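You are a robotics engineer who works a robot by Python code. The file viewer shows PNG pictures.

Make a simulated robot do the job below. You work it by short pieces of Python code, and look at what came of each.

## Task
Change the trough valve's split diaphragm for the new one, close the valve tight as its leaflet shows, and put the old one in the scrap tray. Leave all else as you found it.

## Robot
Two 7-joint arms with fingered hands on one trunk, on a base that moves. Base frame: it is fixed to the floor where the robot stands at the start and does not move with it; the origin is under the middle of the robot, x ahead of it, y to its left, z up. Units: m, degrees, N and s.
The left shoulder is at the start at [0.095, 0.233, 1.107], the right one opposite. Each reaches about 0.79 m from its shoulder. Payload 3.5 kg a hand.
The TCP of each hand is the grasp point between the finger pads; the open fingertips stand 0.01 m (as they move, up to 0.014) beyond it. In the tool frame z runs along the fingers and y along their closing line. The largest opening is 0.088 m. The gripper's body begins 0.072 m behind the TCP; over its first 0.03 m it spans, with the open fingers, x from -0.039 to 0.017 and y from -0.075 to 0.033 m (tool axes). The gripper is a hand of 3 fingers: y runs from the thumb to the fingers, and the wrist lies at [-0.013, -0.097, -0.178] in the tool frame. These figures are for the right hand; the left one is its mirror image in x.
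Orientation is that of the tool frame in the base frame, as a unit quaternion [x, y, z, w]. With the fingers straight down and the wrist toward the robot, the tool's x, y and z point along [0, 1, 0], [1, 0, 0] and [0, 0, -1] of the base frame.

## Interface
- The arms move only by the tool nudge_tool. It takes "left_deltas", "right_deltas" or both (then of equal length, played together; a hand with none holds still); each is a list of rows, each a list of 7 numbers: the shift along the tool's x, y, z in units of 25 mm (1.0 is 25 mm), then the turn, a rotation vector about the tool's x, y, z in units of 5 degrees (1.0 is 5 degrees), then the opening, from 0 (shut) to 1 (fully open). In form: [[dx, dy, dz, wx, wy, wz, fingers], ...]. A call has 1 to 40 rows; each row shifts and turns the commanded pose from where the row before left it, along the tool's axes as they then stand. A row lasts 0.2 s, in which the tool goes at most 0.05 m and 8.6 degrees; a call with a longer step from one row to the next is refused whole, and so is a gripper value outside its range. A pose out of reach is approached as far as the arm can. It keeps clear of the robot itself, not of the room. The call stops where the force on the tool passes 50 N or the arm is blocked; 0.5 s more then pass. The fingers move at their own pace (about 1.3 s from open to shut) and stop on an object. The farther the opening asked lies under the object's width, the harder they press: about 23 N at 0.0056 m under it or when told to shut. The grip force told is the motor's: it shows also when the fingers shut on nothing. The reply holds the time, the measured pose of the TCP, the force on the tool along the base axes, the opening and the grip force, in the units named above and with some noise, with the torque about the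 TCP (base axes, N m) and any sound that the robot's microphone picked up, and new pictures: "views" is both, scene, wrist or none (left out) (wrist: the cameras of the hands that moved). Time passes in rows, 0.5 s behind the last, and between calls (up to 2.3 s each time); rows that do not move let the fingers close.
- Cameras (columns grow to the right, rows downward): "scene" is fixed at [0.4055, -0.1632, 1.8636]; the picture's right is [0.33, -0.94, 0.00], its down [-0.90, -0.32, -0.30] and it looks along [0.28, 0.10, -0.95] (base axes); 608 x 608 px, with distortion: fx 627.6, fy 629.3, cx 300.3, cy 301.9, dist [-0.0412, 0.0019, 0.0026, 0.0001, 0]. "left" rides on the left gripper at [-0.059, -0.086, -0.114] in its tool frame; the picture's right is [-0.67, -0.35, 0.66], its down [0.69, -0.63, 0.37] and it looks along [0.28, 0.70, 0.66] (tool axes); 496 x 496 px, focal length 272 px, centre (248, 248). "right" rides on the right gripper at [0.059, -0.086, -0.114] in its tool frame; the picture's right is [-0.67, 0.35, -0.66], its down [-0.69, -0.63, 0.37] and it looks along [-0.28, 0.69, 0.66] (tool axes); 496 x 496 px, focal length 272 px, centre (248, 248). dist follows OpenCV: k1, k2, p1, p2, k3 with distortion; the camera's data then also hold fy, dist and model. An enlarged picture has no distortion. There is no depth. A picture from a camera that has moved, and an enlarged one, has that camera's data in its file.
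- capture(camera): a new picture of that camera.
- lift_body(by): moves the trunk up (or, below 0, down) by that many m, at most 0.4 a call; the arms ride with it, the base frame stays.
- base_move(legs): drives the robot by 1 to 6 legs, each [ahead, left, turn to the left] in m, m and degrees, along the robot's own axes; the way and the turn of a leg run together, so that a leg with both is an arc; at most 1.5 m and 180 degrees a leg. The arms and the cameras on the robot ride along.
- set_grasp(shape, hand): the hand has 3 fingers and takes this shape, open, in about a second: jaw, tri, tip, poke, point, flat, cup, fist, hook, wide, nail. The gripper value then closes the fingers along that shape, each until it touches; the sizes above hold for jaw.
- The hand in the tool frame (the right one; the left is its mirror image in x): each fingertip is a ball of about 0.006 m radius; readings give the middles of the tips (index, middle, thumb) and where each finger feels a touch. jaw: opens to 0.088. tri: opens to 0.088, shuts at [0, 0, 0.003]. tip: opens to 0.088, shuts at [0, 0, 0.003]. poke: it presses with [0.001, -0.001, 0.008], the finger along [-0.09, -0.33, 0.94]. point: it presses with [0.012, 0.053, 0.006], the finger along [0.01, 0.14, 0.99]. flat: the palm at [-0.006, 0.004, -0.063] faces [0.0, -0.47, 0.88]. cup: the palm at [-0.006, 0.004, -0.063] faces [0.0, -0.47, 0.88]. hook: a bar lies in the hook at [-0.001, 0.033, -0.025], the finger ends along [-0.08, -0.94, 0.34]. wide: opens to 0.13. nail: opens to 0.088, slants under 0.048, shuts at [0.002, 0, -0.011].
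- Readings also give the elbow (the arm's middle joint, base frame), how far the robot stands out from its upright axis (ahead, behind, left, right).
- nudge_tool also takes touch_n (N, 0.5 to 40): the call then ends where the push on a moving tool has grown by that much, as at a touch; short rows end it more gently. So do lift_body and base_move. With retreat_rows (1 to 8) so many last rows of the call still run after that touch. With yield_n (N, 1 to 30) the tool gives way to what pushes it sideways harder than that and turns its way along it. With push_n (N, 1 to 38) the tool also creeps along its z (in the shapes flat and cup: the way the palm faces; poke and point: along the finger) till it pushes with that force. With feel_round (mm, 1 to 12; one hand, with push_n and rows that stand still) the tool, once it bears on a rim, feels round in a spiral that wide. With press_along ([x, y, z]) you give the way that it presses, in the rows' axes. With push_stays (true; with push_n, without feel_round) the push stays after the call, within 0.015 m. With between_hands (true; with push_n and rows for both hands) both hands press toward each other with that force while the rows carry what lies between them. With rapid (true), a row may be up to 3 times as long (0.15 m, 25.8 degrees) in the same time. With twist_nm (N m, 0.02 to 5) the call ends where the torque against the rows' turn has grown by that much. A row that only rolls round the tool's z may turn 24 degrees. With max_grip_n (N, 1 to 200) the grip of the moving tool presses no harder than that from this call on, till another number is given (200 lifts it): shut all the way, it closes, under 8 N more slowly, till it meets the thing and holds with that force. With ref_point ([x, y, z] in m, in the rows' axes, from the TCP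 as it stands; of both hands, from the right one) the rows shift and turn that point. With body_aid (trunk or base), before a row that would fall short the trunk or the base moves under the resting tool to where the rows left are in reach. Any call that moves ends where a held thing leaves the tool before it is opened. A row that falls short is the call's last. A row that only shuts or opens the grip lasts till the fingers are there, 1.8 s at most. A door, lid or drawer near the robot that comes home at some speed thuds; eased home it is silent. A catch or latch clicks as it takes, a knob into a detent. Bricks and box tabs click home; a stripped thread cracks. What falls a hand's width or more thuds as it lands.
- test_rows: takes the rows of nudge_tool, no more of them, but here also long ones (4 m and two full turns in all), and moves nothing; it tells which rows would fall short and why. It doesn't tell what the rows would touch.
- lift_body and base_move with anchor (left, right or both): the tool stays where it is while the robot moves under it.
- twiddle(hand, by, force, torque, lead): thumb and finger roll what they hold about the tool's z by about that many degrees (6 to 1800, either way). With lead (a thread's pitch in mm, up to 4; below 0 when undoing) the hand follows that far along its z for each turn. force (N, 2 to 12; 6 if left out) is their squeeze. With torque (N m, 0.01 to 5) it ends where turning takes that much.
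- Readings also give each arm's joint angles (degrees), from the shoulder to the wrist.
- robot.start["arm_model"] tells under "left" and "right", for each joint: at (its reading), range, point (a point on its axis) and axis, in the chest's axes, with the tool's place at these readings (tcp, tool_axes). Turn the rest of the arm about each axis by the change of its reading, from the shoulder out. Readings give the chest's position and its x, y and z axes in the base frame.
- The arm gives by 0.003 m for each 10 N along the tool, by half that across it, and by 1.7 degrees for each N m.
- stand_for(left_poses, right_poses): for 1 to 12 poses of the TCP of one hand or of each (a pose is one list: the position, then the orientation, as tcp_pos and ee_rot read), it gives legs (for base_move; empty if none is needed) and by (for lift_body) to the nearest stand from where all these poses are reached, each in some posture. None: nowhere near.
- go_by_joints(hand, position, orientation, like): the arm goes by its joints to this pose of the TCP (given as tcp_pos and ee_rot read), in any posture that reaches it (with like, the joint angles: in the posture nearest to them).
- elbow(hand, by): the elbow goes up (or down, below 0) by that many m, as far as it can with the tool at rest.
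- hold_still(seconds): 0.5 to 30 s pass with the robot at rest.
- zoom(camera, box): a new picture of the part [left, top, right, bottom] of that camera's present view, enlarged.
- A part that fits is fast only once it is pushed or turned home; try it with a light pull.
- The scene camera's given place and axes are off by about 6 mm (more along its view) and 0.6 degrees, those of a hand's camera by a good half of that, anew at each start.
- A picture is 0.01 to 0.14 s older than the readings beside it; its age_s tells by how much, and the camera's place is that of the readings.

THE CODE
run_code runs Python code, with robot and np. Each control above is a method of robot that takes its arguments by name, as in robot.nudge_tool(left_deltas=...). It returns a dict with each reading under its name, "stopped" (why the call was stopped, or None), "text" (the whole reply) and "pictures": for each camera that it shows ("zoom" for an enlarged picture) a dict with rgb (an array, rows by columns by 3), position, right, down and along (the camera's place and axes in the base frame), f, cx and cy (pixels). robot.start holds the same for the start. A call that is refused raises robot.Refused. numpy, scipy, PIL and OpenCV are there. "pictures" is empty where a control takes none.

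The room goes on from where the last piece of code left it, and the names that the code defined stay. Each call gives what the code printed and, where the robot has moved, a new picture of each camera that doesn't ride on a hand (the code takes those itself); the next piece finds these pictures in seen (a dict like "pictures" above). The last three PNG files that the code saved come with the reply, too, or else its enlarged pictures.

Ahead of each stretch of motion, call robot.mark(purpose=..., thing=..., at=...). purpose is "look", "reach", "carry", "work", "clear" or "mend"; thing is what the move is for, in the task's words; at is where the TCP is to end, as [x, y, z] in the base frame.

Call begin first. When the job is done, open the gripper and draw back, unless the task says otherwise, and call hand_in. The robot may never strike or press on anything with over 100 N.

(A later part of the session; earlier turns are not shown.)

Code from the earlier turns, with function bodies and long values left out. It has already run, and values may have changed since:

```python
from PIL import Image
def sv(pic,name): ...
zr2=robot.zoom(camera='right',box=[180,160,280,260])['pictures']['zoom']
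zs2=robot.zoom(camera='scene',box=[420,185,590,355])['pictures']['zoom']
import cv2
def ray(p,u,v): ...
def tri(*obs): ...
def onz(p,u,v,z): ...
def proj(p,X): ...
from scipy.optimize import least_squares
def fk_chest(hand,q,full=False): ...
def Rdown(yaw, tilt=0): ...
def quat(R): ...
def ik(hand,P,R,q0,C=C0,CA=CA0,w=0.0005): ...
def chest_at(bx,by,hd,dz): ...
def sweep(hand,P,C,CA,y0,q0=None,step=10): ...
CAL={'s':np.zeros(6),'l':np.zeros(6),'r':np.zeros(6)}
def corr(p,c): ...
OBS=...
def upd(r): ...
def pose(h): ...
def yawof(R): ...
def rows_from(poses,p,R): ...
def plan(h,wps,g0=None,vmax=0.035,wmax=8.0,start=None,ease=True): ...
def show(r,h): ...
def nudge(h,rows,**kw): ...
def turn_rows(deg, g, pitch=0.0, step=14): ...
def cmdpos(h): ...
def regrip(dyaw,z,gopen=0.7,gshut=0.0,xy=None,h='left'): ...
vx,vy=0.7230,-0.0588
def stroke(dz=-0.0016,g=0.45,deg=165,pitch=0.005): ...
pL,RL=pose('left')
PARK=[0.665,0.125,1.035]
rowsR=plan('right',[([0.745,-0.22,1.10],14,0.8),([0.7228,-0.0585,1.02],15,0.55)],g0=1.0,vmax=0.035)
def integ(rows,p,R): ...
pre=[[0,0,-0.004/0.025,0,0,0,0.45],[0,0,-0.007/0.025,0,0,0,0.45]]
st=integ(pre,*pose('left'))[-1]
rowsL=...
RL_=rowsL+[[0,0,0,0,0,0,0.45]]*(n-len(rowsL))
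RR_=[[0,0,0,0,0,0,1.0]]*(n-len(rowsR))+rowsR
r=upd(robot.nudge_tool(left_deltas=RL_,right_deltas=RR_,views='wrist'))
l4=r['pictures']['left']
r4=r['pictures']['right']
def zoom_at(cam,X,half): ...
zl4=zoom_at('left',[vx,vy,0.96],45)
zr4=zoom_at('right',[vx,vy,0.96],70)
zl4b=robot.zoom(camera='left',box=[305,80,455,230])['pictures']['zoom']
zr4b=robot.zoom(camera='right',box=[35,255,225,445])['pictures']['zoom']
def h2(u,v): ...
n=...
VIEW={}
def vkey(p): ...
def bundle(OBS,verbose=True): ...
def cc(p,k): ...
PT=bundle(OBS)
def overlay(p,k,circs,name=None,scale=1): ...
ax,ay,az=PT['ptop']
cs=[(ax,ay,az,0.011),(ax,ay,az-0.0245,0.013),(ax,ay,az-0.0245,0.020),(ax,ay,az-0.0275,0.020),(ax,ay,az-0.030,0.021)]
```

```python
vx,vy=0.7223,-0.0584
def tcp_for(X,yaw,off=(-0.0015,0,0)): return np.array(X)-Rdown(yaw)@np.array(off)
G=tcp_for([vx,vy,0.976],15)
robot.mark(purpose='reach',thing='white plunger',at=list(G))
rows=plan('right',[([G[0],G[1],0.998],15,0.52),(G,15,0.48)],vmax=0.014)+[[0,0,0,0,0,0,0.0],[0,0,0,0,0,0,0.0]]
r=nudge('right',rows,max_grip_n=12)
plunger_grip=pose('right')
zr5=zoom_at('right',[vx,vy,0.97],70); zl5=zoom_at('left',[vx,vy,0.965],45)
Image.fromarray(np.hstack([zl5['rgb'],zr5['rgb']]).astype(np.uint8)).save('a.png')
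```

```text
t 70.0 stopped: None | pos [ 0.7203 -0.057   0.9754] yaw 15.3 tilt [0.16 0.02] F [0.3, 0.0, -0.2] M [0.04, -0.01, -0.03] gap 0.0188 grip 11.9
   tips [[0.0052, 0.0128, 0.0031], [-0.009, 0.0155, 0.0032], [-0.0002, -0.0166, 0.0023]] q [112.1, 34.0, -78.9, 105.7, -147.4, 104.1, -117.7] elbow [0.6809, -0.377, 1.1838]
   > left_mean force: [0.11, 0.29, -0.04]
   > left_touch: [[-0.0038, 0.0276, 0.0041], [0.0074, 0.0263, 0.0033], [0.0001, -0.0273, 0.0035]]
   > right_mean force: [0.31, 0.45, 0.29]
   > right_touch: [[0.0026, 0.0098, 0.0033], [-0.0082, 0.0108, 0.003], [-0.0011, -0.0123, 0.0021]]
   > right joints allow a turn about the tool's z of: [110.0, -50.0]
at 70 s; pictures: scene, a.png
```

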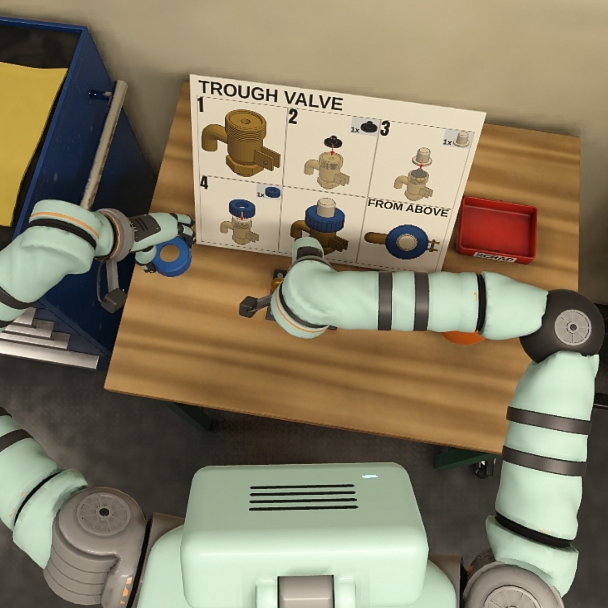

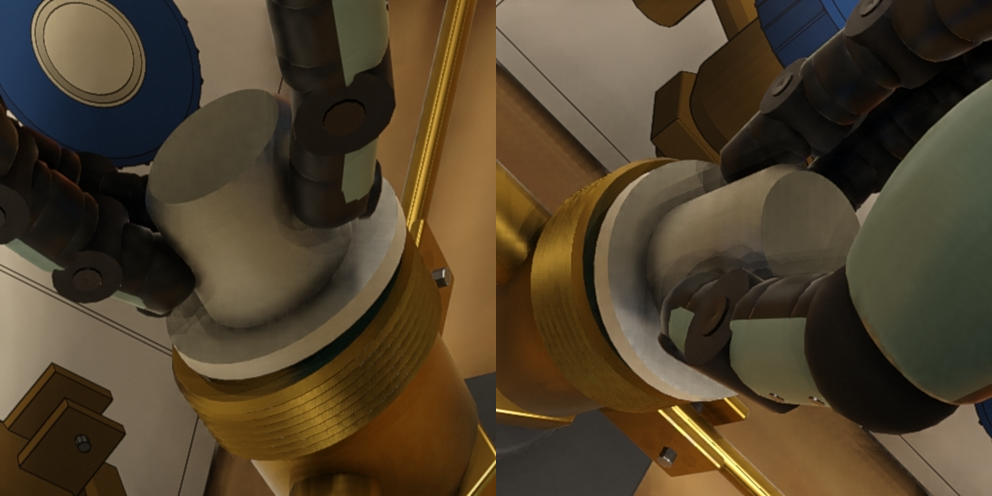

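```python
PSET=[0.655,-0.20]
robot.mark(purpose='carry',thing='white plunger',at=[PSET[0],PSET[1],0.871])
rows=[[0,0,-d/0.025,0,0,0,0.0] for d in (0.002,0.004,0.006,0.009,0.011)]
r=nudge('right',rows)
zr6=zoom_at('right',[vx,vy,0.97],70); zl6=zoom_at('left',[vx,vy,0.975],50)
Image.fromarray(np.hstack([zl6['rgb'],zr6['rgb']]).astype(np.uint8)).save('a.png')
rows=plan('right',[([0.685,-0.13,0.995],15,0),([PSET[0],PSET[1],0.93],15,0),([PSET[0],PSET[1],0.878],15,0)],vmax=0.025)
print(robot.test_rows(right_deltas=rows+[[0,0,0.3,0,0,0,0]])['text'])
for a,b in integ(rows,*pose('right')): print(a)
```

```text
t 71.6 stopped: None | pos [ 0.7202 -0.0574  1.0092] yaw 15.3 tilt [0.16 0.02] F [0.5, -0.6, -1.1] M [0.0, 0.0, 0.01] gap 0.0167 grip 11.9
   tips [[0.0049, 0.0121, 0.0046], [-0.009, 0.0155, 0.0032], [-0.0002, -0.0166, 0.0023]] q [115.7, 35.4, -77.2, 104.5, -143.6, 105.3, -120.6] elbow [0.6781, -0.3833, 1.2031]
   > left_touch: [[-0.0051, 0.0271, 0.0035], [0.0079, 0.026, 0.0028], [0.0001, -0.0269, 0.0022]]
   > right_touch: [[0.0032, 0.0101, 0.0038], [-0.0077, 0.0112, 0.003], [-0.0013, -0.012, 0.0027]]
   > right joints allow a turn about the tool's z of: [90.0, -50.0]
every row is in reach
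right fingertips at the last pose, as now bent (base frame): [[0.666, -0.191, 0.867], [0.672, -0.204, 0.868], [0.639, -0.204, 0.869]]
[ 0.7122 -0.0733  1.0084]
[ 0.7026 -0.0928  1.0054]
[ 0.6924 -0.1141  1.0001]
[ 0.6824 -0.1359  0.9928]
[ 0.6713 -0.1614  0.9791]
[ 0.6612 -0.1851  0.9597]
[ 0.6556 -0.1987  0.9384]
[ 0.655  -0.2     0.9176]
[ 0.655  -0.2     0.8963]
[ 0.655 -0.2    0.878]
at 72 s; pictures: scene, a.png
```

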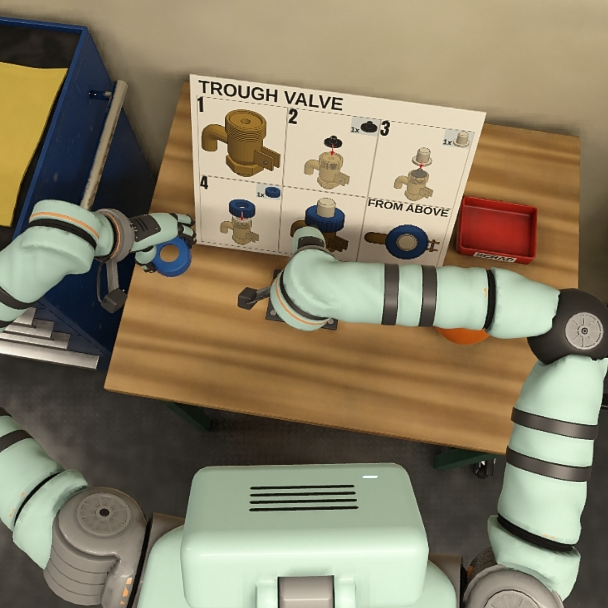

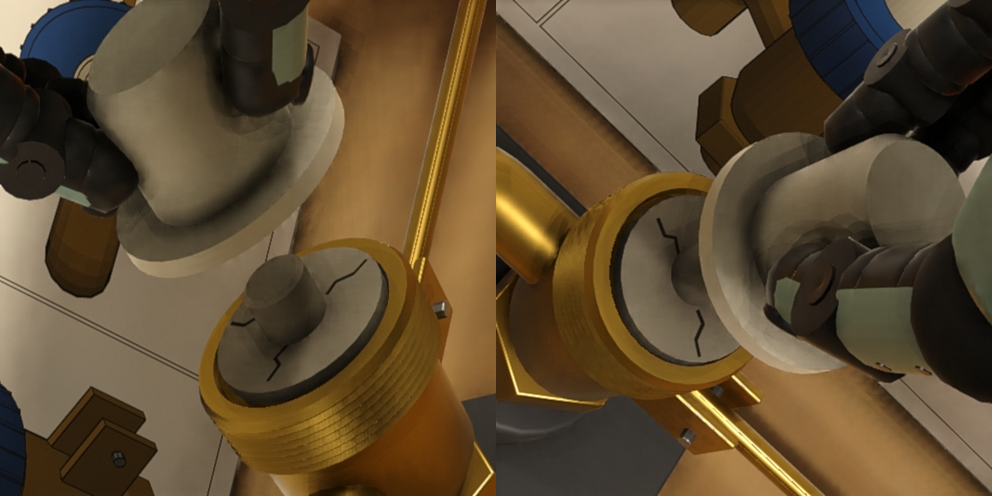

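```python
rows=plan('right',[([0.685,-0.13,0.995],15,0),([PSET[0],PSET[1],0.93],15,0),([PSET[0],PSET[1],0.877],15,0)],vmax=0.025)
r=nudge('right',rows)
r=nudge('right',[[0,0,0.0015/0.025,0,0,0,0]]*8,touch_n=2.5)
zr7=zoom_at('right',[PSET[0],PSET[1],0.865],70); zl7=zoom_at('left',[vx,vy,0.957],35); zs7=zoom_at('scene',[vx,vy,0.957],25)
sv(zr7,'a.png'); overlay(zl7,'l',[(vx,vy,0.9555,0.0165),(vx,vy,0.9655,0.005),(vx,vy,0.954,0.0215)],'b.png',2); sv(zs7,'c.png')
```

```text
t 74.1 stopped: None | pos [ 0.6565 -0.1978  0.8775] yaw 14.8 tilt [-0.16 -0.02] F [-0.1, -0.1, -0.6] M [0.01, 0.01, 0.0] gap 0.0166 grip 11.9
   tips [[0.0049, 0.0121, 0.0046], [-0.009, 0.0155, 0.0032], [-0.0002, -0.0166, 0.0023]] q [101.4, 51.8, -91.2, 140.3, -164.7, 105.0, -99.3] elbow [0.6856, -0.4878, 1.1415]
   > left_touch: [[-0.005, 0.0276, 0.0035], [0.0074, 0.0262, 0.003], [-0.001, -0.0254, 0.0027]]
   > right_touch: [[0.0026, 0.0086, 0.0043], [-0.0081, 0.0107, 0.0028], [-0.0007, -0.0129, 0.0019]]
   > right joints allow a turn about the tool's z of: [310.0, -70.0]
t 75.9 stopped: stopped in row 6 (right hand): the force on the tool changed by as much as was asked; the commanded pose now lies on the row's line, as far along as the tool got | pos [ 0.6561 -0.1987  0.8713] yaw 14.8 tilt [-0.16 -0.02] F [0.4, -0.4, 1.5] M [-0.02, 0.01, 0.01] gap 0.0166 grip 12.5
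   tips [[0.0049, 0.0121, 0.0046], [-0.009, 0.0155, 0.0032], [-0.0002, -0.0166, 0.0023]] q [104.0, 51.5, -94.7, 140.5, -164.1, 102.5, -95.8] elbow [0.6844, -0.476, 1.1513]
   > left_touch: [[-0.0052, 0.0271, 0.0021], [0.0079, 0.0263, 0.0029], [-0.0009, -0.0262, 0.0032]]
   > right_touch: [[0.004, 0.0088, 0.004], [-0.0082, 0.0111, 0.0029], [-0.0016, -0.0137, 0.0017]]
   > right joints allow a turn about the tool's z of: [310.0, -70.0]
   > stopped in row 6 (right hand): the force on the tool changed by as much as was asked; the commanded pose now lies on the row's line, as far along as the tool got
at 76 s; pictures: scene, a.png, b.png, c.png
```

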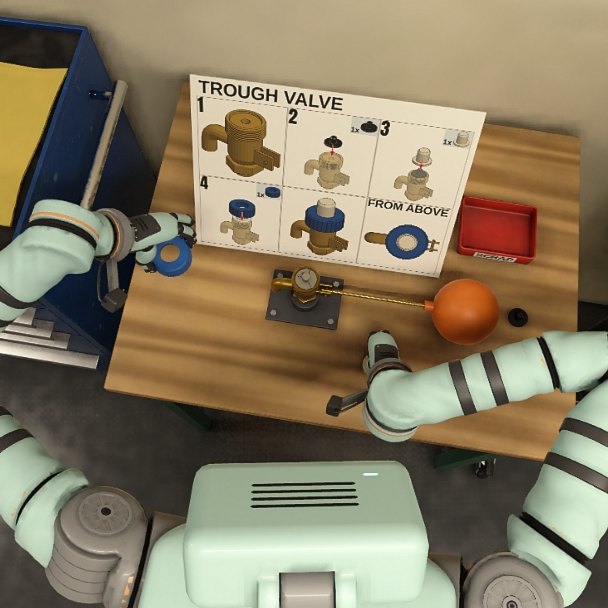

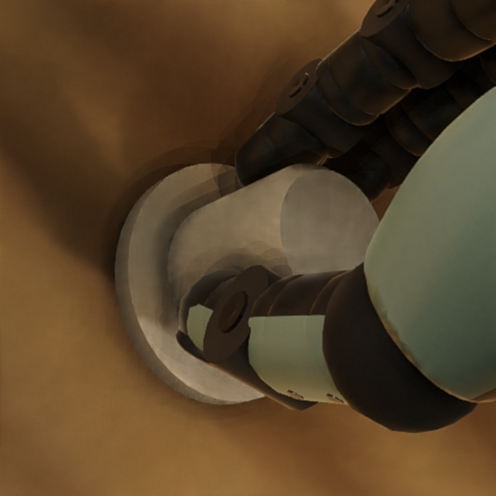

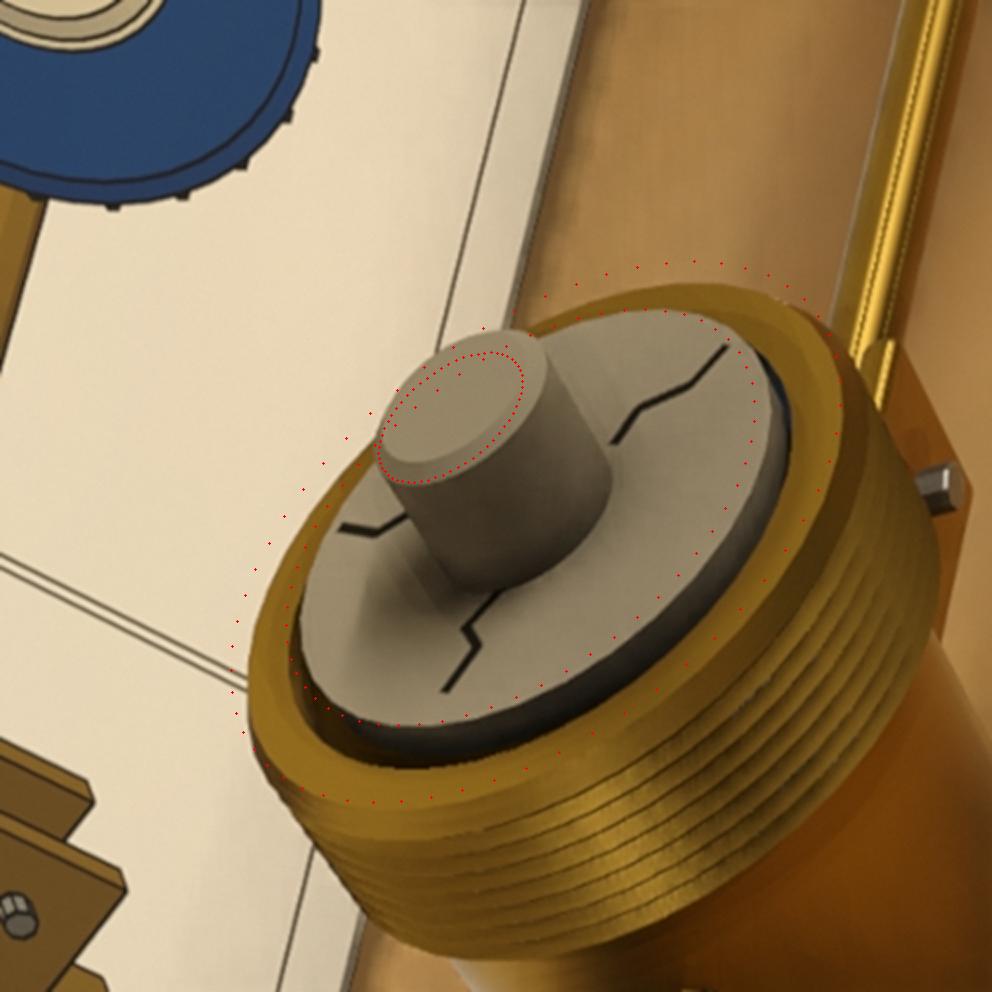

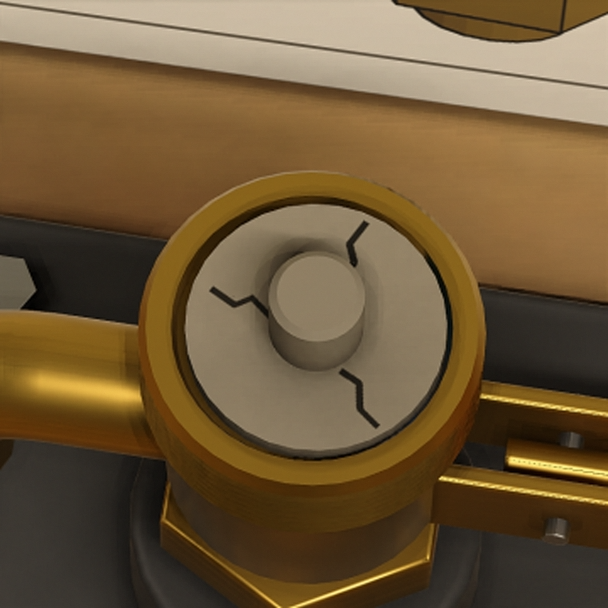

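```python
plunger_set=pose('right')
X,res=tri((cc(zs7,'s'),317,295),(cc(zl7,'l'),231,199)); print('old stem top',X,res)
X2,res=tri((cc(zs7,'s'),316,326),(cc(zl7,'l'),268,259)); print('old disc',X2,res)
robot.mark(purpose='clear',thing='white plunger',at=[0.656,-0.199,0.92])
p,R=pose('right')
G=tcp_for([X[0],X[1],0.98],15,off=(-0.0018,0.0008,0))
pre=[[0,0,0,0,0,0,0.42]]
rows=pre+plan('right',[([p[0],p[1],0.905],15,0.42),([0.665,-0.18,0.955],15,0.38),([0.70,-0.10,0.997],15,0.26),([G[0],G[1],0.992],15,0.22),(G,15,0.21)],vmax=0.025)
for a,b in integ(rows,*pose('right')): print(a)
k=3
r=nudge('right',rows[:k]) if False else None
robot.mark(purpose='reach',thing='old split diaphragm',at=[G[0],G[1],0.965])
r=nudge('right',rows)
zr8=zoom_at('right',[vx,vy,0.965],50); zl8=zoom_at('left',[vx,vy,0.967],40)
cs=[(X2[0],X2[1],X2[2],0.0165),(X[0],X[1],X[2],0.005)]
overlay(zr8,'r',cs,'a.png',2); overlay(zl8,'l',cs,'b.png',2)
```

```text
old stem top [ 0.7216 -0.0592  0.9661] [0.0001, 0.0001]
old disc [ 0.7216 -0.0592  0.9541] [0.0003, 0.0003]
[ 0.6561 -0.1987  0.8713]
[ 0.6561 -0.1987  0.889 ]
[ 0.6563 -0.1984  0.9107]
[ 0.6599 -0.1907  0.9366]
[ 0.6662 -0.1773  0.9582]
[ 0.6751 -0.157   0.9759]
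[ 0.6864 -0.1308  0.9901]
[ 0.6978 -0.1047  0.9968]
[ 0.7106 -0.0776  0.9962]
[ 0.7199 -0.0585  0.993 ]
[ 0.7204 -0.0577  0.98  ]
t 79.6 stopped: None | pos [ 0.7181 -0.0573  0.9805] yaw 15.2 tilt [-0.3 -0.2] F [-0.9, 0.0, -0.8] M [0.01, -0.04, -0.01] gap 0.0201 grip 0.0
   tips [[0.0042, 0.0134, 0.0025], [-0.0089, 0.0156, 0.0022], [-0.0003, -0.0138, 0.0026]] q [118.3, 35.2, -84.1, 106.0, -139.7, 98.0, -113.0] elbow [0.6735, -0.3786, 1.2087]
   > left_touch: [[-0.004, 0.0269, 0.0028], [0.0075, 0.0266, 0.0023], [-0.0011, -0.0266, 0.003]]
   > right joints allow a turn about the tool's z of: [100.0, -60.0]
at 80 s; pictures: scene, a.png, b.png
```

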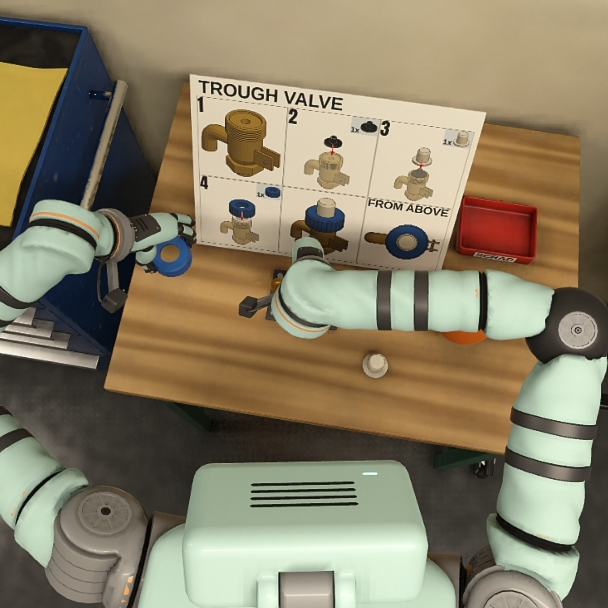

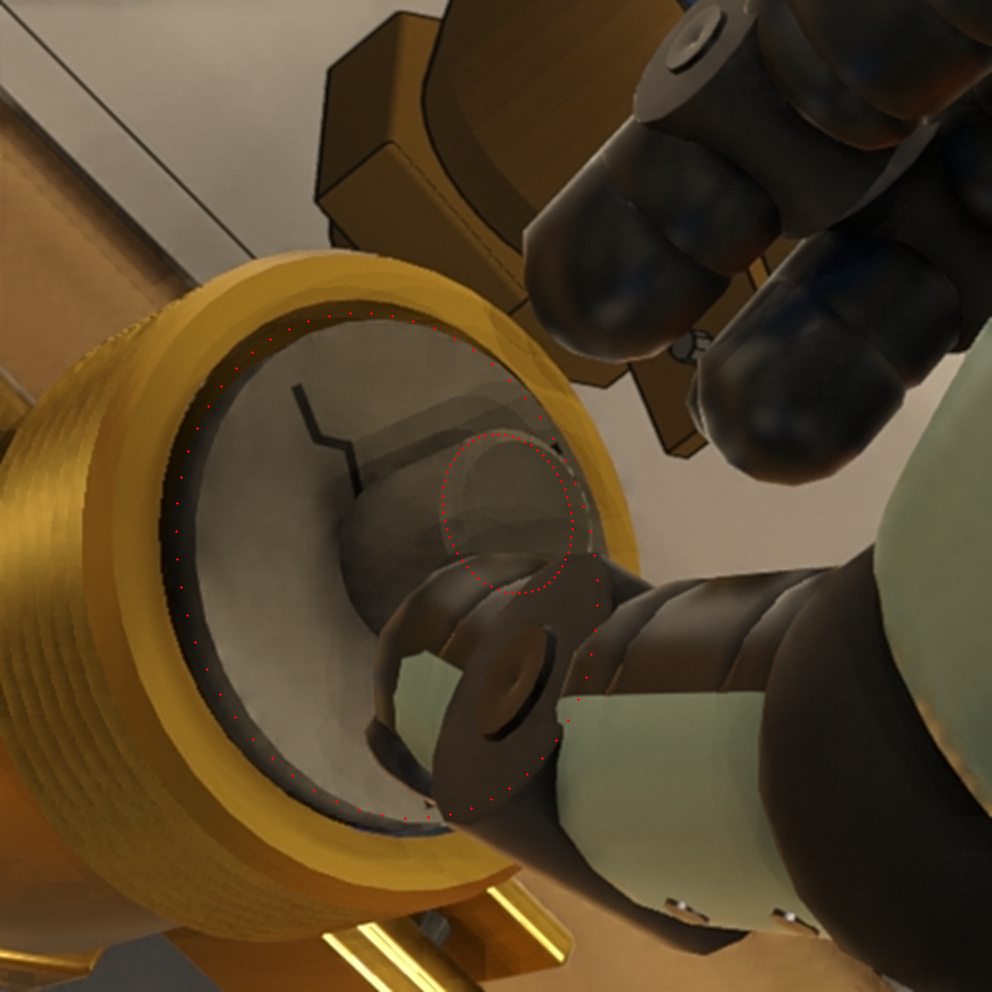

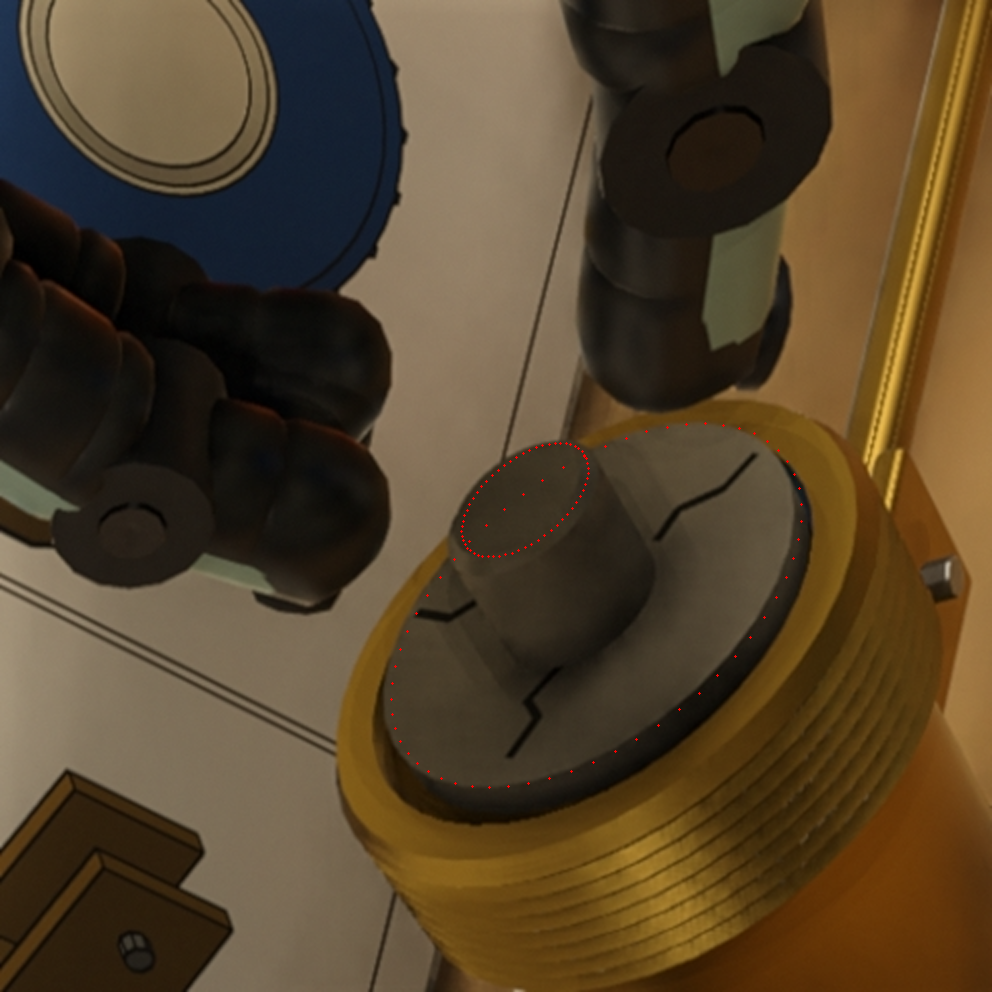

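```python
rows=[[-0.0005/0.025,0.0014/0.025,0.005/0.025,0,0,0,0.21],[-0.0003/0.025,0.0008/0.025,0.005/0.025,0,0,0,0.21],[0,0,0.004/0.025,0,0,0,0.21],[0,0,0.0022/0.025,0,0,0,0.21]]
r=nudge('right',rows,touch_n=2.5)
if not r['stopped']:
    r=nudge('right',[[0,0,0,0,0,0,0.0]]*3,max_grip_n=6)
zr9=zoom_at('right',[vx,vy,0.962],50); zl9=zoom_at('left',[vx,vy,0.962],40)
overlay(zr9,'r',cs,'a.png',2); overlay(zl9,'l',cs,'b.png',2)
```

```text
t 80.8 stopped: None | pos [ 0.7216 -0.0573  0.9629] yaw 15.2 tilt [-0.3 -0.2] F [-0.1, 0.5, -0.1] M [-0.02, 0.01, -0.02] gap 0.0171 grip 0.1
   tips [[0.0047, 0.0153, 0.0045], [-0.0087, 0.0151, 0.0028], [-0.0003, -0.0159, 0.0034]] q [116.6, 34.7, -85.3, 106.0, -141.4, 96.6, -111.6] elbow [0.6781, -0.3776, 1.1947]
   > left_touch: [[-0.0036, 0.0275, 0.0029], [0.0076, 0.0263, 0.0029], [0.0002, -0.027, 0.0027]]
   > right joints allow a turn about the tool's z of: [110.0, -60.0]
t 82.1 stopped: None | pos [ 0.7212 -0.0575  0.9629] yaw 15.2 tilt [-0.3 -0.2] F [0.9, -0.1, 0.7] M [0.03, 0.01, 0.03] gap 0.012 grip 4.3
   tips [[0.0048, 0.011, 0.0018], [-0.0105, 0.0066, 0.0036], [-0.0001, -0.0114, 0.0023]] q [116.6, 34.7, -85.3, 106.2, -141.4, 96.6, -111.5] elbow [0.6781, -0.3776, 1.1947]
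   > left_mean force: [-0.05, 0.02, -0.39]
   > left_touch: [[-0.0033, 0.0271, 0.0033], [0.0073, 0.026, 0.003], [-0.0003, -0.027, 0.0029]]
   > right_mean force: [0.72, -0.06, 0.78]
   > right_touch: [[0.0023, 0.0056, 0.0018], [-0.0054, 0.0043, 0.0029], [-0.001, -0.0057, 0.0019]]
   > right joints allow a turn about the tool's z of: [110.0, -60.0]
at 82 s; pictures: scene, a.png, b.png
```

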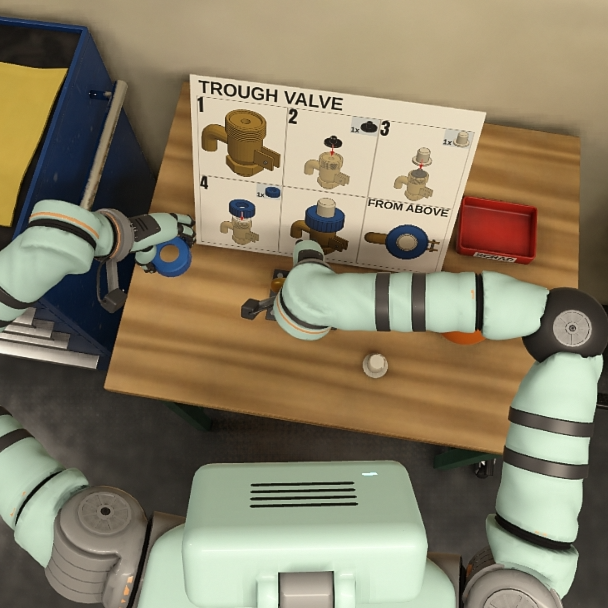

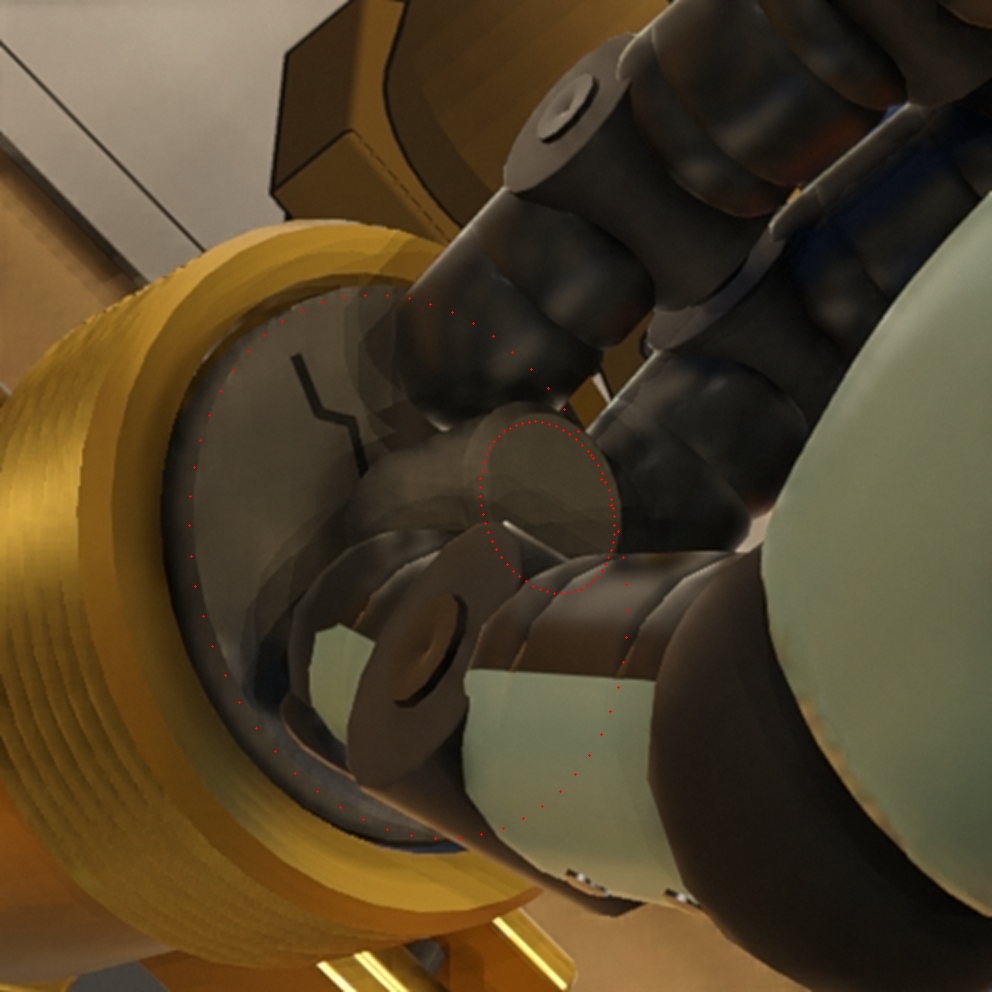

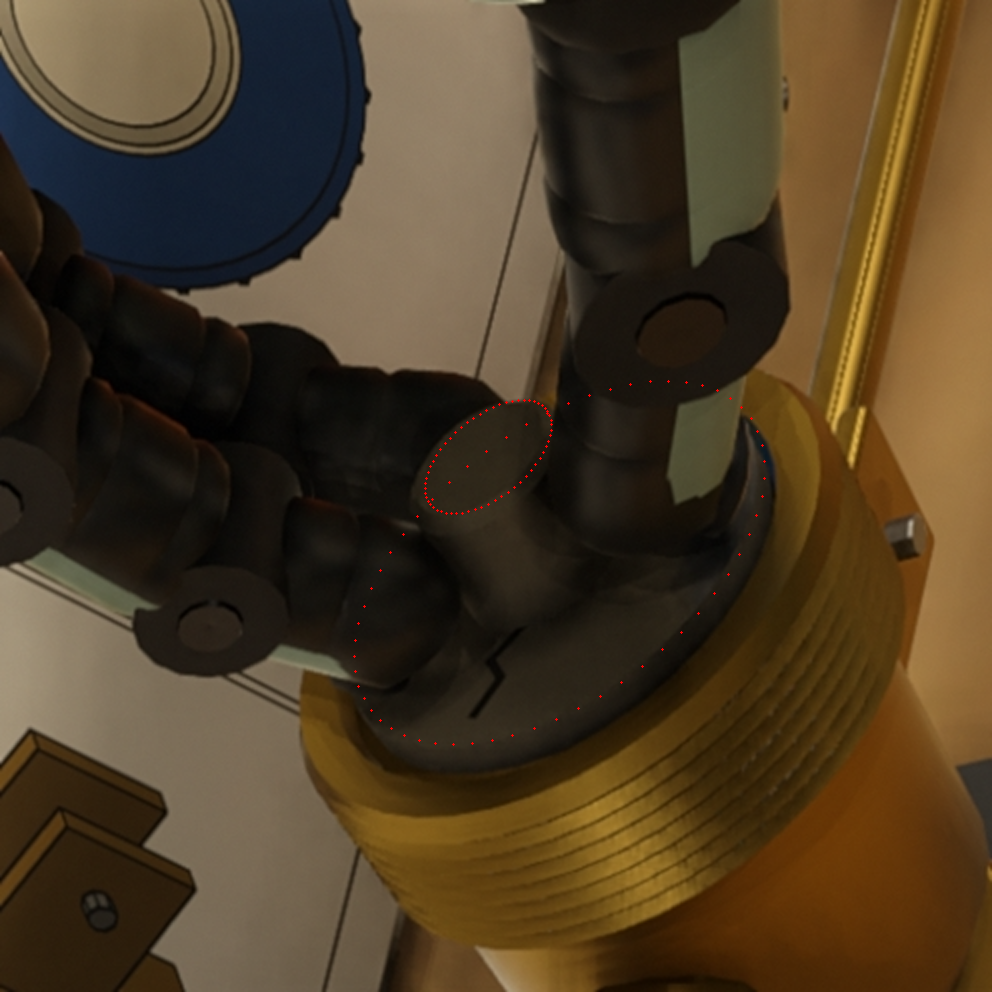

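```python
old_grip=pose('right')
TR=[0.943,-0.345,0.870]
robot.mark(purpose='carry',thing='old split diaphragm',at=TR)
rows=[[0,0,-d/0.025,0,0,0,0.0] for d in (0.002,0.003,0.005,0.008,0.010)]
r=nudge('right',rows)
zr10=zoom_at('right',[vx,vy,0.965],65); zl10=zoom_at('left',[vx,vy,0.968],45)
Image.fromarray(np.hstack([zl10['rgb'],zr10['rgb']]).astype(np.uint8)).save('a.png')
rows=plan('right',[([0.735,-0.11,1.01],15,0),([0.785,-0.23,1.015],13,0),([0.87,-0.33,0.995],10,0),([TR[0],TR[1],0.915],8,0),(TR,8,0)],vmax=0.032)
print(robot.test_rows(right_deltas=rows)['text'])
for a,b in integ(rows,*pose('right')): print(a)
```

```text
t 83.6 stopped: None | pos [ 0.722  -0.0594  0.9925] yaw 15.2 tilt [-0.3 -0.2] F [-0.1, -0.5, 0.0] M [-0.01, 0.02, 0.0] gap 0.0102 grip 4.1
   tips [[0.0055, 0.0087, 0.0032], [-0.0105, 0.0066, 0.0036], [-0.0001, -0.0114, 0.0023]] q [118.3, 36.0, -83.0, 105.5, -139.4, 98.6, -114.8] elbow [0.6769, -0.3792, 1.2105]
   > left_touch: [[-0.0034, 0.0274, 0.0039], [0.0063, 0.0266, 0.0025], [-0.0007, -0.0269, 0.0026]]
   > right_touch: [[0.0021, 0.0062, 0.003], [-0.0065, 0.0045, 0.003], [-0.0007, -0.0058, 0.0016]]
   > right joints allow a turn about the tool's z of: [100.0, -50.0]
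every row is in reach
right fingertips at the last pose, as now bent (base frame): [[0.951, -0.337, 0.866], [0.951, -0.353, 0.865], [0.932, -0.345, 0.866]]
[ 0.7261 -0.0776  1.0006]
[ 0.7318 -0.0994  1.0082]
[ 0.7396 -0.1244  1.0111]
[ 0.7495 -0.1527  1.0129]
[ 0.7616 -0.183   1.0142]
[ 0.7761 -0.2136  1.0149]
[ 0.793  -0.2435  1.0146]
[ 0.8144 -0.2762  1.0115]
[ 0.8383 -0.3061  1.0056]
[ 0.8622 -0.3264  0.9979]
[ 0.8868 -0.3348  0.9861]
[ 0.9149 -0.3405  0.9639]
[ 0.9359 -0.344   0.9379]
[ 0.943  -0.345   0.9137]
[ 0.943 -0.345  0.891]
[ 0.943 -0.345  0.87 ]
at 84 s; pictures: scene, a.png
```

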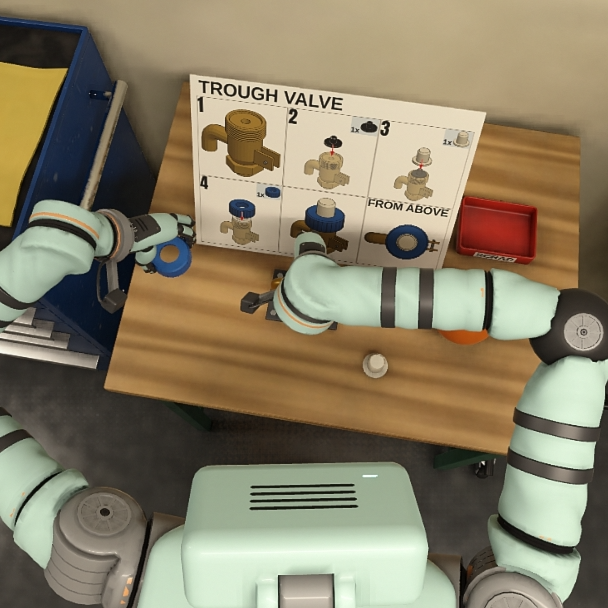

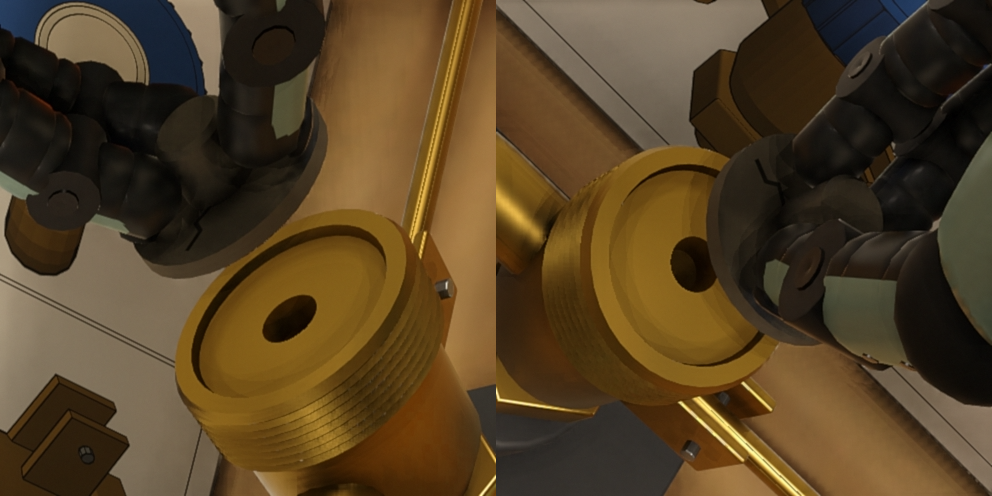

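```python
rows=plan('right',[([0.735,-0.11,1.01],15,0),([0.785,-0.23,1.015],13,0),([0.87,-0.33,0.995],10,0),([TR[0],TR[1],0.915],8,0),([TR[0],TR[1],0.882],8,0),([TR[0],TR[1],0.872],8,0)],vmax=0.032)
r=nudge('right',rows,views='wrist')
sv(r['pictures']['right'],'a.png')
zl11=zoom_at('left',[vx,vy,0.953],35); zs11=zoom_at('scene',[vx,vy,0.953],25)
overlay(zl11,'l',[(vx,vy,0.953,0.0177),(vx,vy,0.953,0.0208),(vx,vy,0.951,0.0045)],'b.png',2); overlay(zs11,'s',[(vx,vy,0.953,0.0177),(vx,vy,0.953,0.0208),(vx,vy,0.951,0.0045)],'c.png')
```

```text
t 87.4 stopped: None | pos [ 0.9428 -0.344   0.8702] yaw 8.0 tilt [0.31 0.18] F [-0.2, 0.1, -0.1] M [0.01, 0.01, -0.02] gap 0.0087 grip 3.9
   tips [[0.0055, 0.0087, 0.0032], [-0.0093, 0.0063, 0.0022], [-0.0001, -0.0114, 0.0023]] q [88.9, 68.0, -83.5, 89.4, -133.8, 60.3, -136.9] elbow [0.6494, -0.5762, 1.1193]
   > left_touch: [[-0.0042, 0.0278, 0.0043], [0.0081, 0.0263, 0.0024], [-0.0013, -0.0259, 0.0021]]
   > right_touch: [[0.0019, 0.0046, 0.0029], [-0.0058, 0.0042, 0.0027], [-0.0016, -0.0052, 0.0018]]
   > right joints allow a turn about the tool's z of: [110.0, -20.0]
at 87 s; pictures: scene, a.png, b.png, c.png
```

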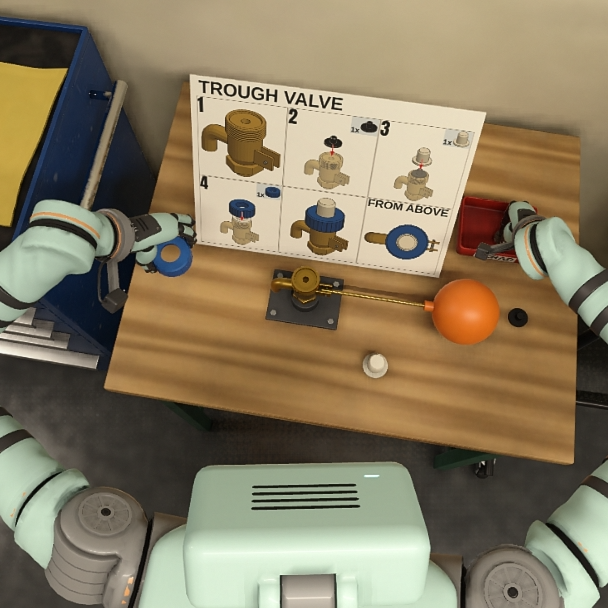

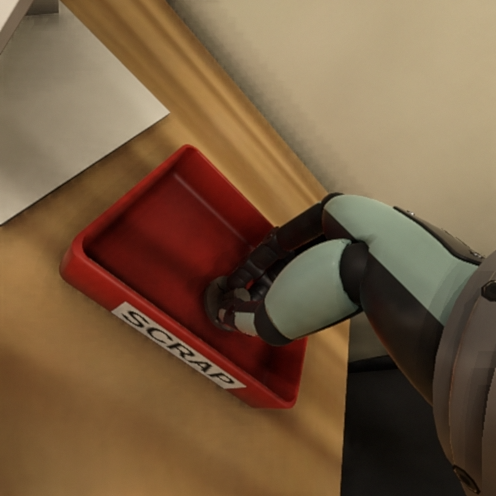

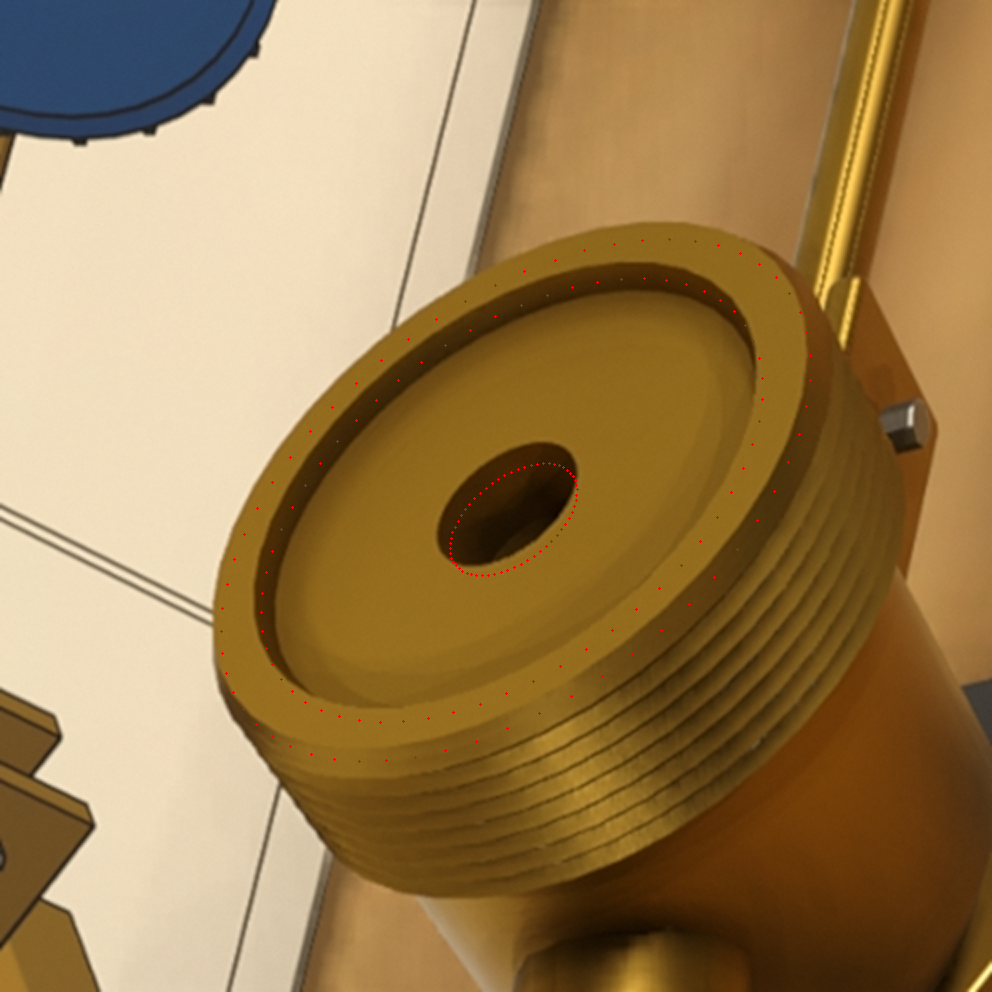

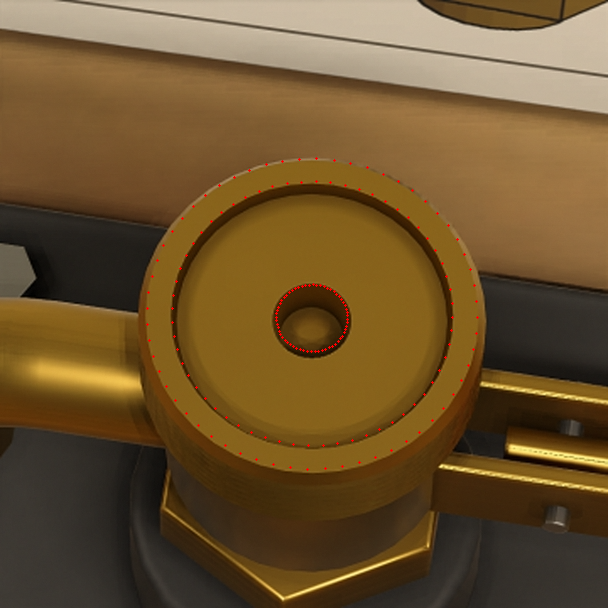

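```python
B,res=tri((cc(zs2,'s'),161,452),(cc(zr2,'r'),191,283)); print('ball',B,res, 119/zs2['f']*np.linalg.norm(B-zs2['position'])*0.95)
ND=PT['dtop']; print(ND,PT['ddisc'])
for yw in (15,20,25):
    G=tcp_for([ND[0],ND[1],0.862],yw,off=(-0.0018,0.0005,0)); camp=G+Rdown(yw)@[0.059,-0.086,-0.114]
    print(yw,G,'cam-ball',np.linalg.norm(camp-B))
yw=22
G=tcp_for([ND[0],ND[1],0.882],yw,off=(-0.0018,0.0005,0))
p,R=pose('right')
rows=[[0,0,0,0,0,0,0.28]]+plan('right',[([p[0],p[1],0.90],8,0.28),([0.915,-0.375,0.925],12,0.26),([0.85,-0.403,0.915],19,0.23),([G[0],G[1],0.893],yw,0.22),(G,yw,0.22)],vmax=0.025)
print(robot.test_rows(right_deltas=rows+[[0,0,0.8,0,0,0,0.2]])['text'])
for a,b in integ(rows,p,R): print(a,np.linalg.norm(a+b@[0.059,-0.086,-0.114]-B).round(3))
```

```text
ball [ 0.7698 -0.3086  0.9134] [0.0008, 0.0008] 0.052744857089163336
[ 0.8139 -0.4054  0.8631] [ 0.8134 -0.405   0.853 ]
15 [ 0.813  -0.4038  0.862 ] cam-ball 0.1030726057528089
20 [ 0.8128 -0.4039  0.862 ] cam-ball 0.10991216848188072
25 [ 0.8127 -0.404   0.862 ] cam-ball 0.1168184200035717
every row is in reach
right fingertips at the last pose, as now bent (base frame): [[0.819, -0.395, 0.86], [0.822, -0.409, 0.859], [0.802, -0.407, 0.86]]
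[ 0.9428 -0.344   0.8702] 0.106
[ 0.9428 -0.344   0.8886] 0.119
[ 0.9416 -0.3457  0.9057] 0.132
[ 0.927  -0.3636  0.9211] 0.137
[ 0.9069 -0.3805  0.9247] 0.136
[ 0.8819 -0.3941  0.9217] 0.133
[ 0.8561 -0.4024  0.9165] 0.135
[ 0.8306 -0.4036  0.9083] 0.136
[ 0.8134 -0.4039  0.8957] 0.134
[ 0.8128 -0.404   0.882 ] 0.125
at 87 s; pictures: scene
```

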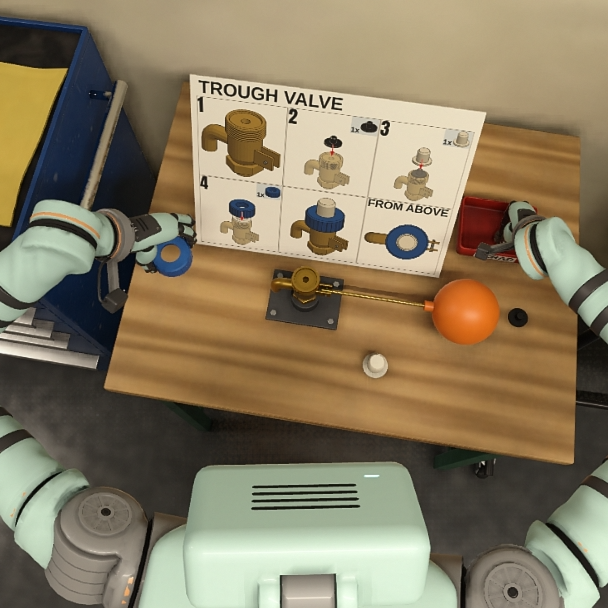

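```python
yw=18
G=tcp_for([ND[0],ND[1],0.882],yw,off=(-0.0018,0.0005,0))
p,R=pose('right')
rows=[[0,0,0,0,0,0,0.28]]+plan('right',[([p[0],p[1],0.90],8,0.28),([0.915,-0.375,0.925],11,0.26),([0.85,-0.403,0.915],16,0.23),([G[0],G[1],0.893],yw,0.22),(G,yw,0.22)],vmax=0.025)
robot.mark(purpose='clear',thing='old split diaphragm',at=[p[0],p[1],0.905])
r=nudge('right',rows[:3])
robot.mark(purpose='reach',thing='new diaphragm',at=[G[0],G[1],0.862])
r=nudge('right',rows[3:])
zr12=zoom_at('right',[ND[0],ND[1],0.86],50)
cs=[(ND[0],ND[1],0.853,0.0165),(ND[0],ND[1],0.8645,0.005)]
overlay(zr12,'r',cs,'a.png',2)
sv(zoom_at('scene',[0.945,-0.33,0.86],55),'b.png')
```

```text
t 89.8 stopped: None | pos [ 0.9401 -0.3459  0.9059] yaw 8.0 tilt [0.31 0.18] F [-0.5, 0.3, 0.0] M [-0.03, 0.0, 0.01] gap 0.0241 grip 0.1
   tips [[0.0051, 0.0176, 0.0029], [-0.0102, 0.0178, 0.0023], [0.0002, -0.0194, 0.0012]] q [92.5, 70.3, -83.0, 91.3, -131.2, 63.8, -139.9] elbow [0.6454, -0.5806, 1.1365]
   > left_touch: [[-0.0056, 0.0275, 0.0043], [0.0076, 0.0262, 0.0026], [-0.0007, -0.0267, 0.0019]]
   > right joints allow a turn about the tool's z of: [110.0, -20.0]
t 91.6 stopped: None | pos [ 0.8122 -0.4025  0.8812] yaw 18.0 tilt [0. 0.] F [-1.9, -0.4, 0.5] M [0.02, -0.01, 0.0] gap 0.0213 grip 0.1
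   tips [[0.005, 0.0167, 0.0032], [-0.0093, 0.0165, 0.0029], [0.0002, -0.0174, 0.0021]] q [82.7, 93.4, -82.0, 122.8, -136.3, 54.9, -134.3] elbow [0.5592, -0.665, 1.1537]
   > left_touch: [[-0.0049, 0.0263, 0.0047], [0.0087, 0.0263, 0.0035], [-0.0016, -0.0264, 0.002]]
   > right joints allow a turn about the tool's z of: [350.0, -20.0]
at 92 s; pictures: scene, a.png, b.png
```

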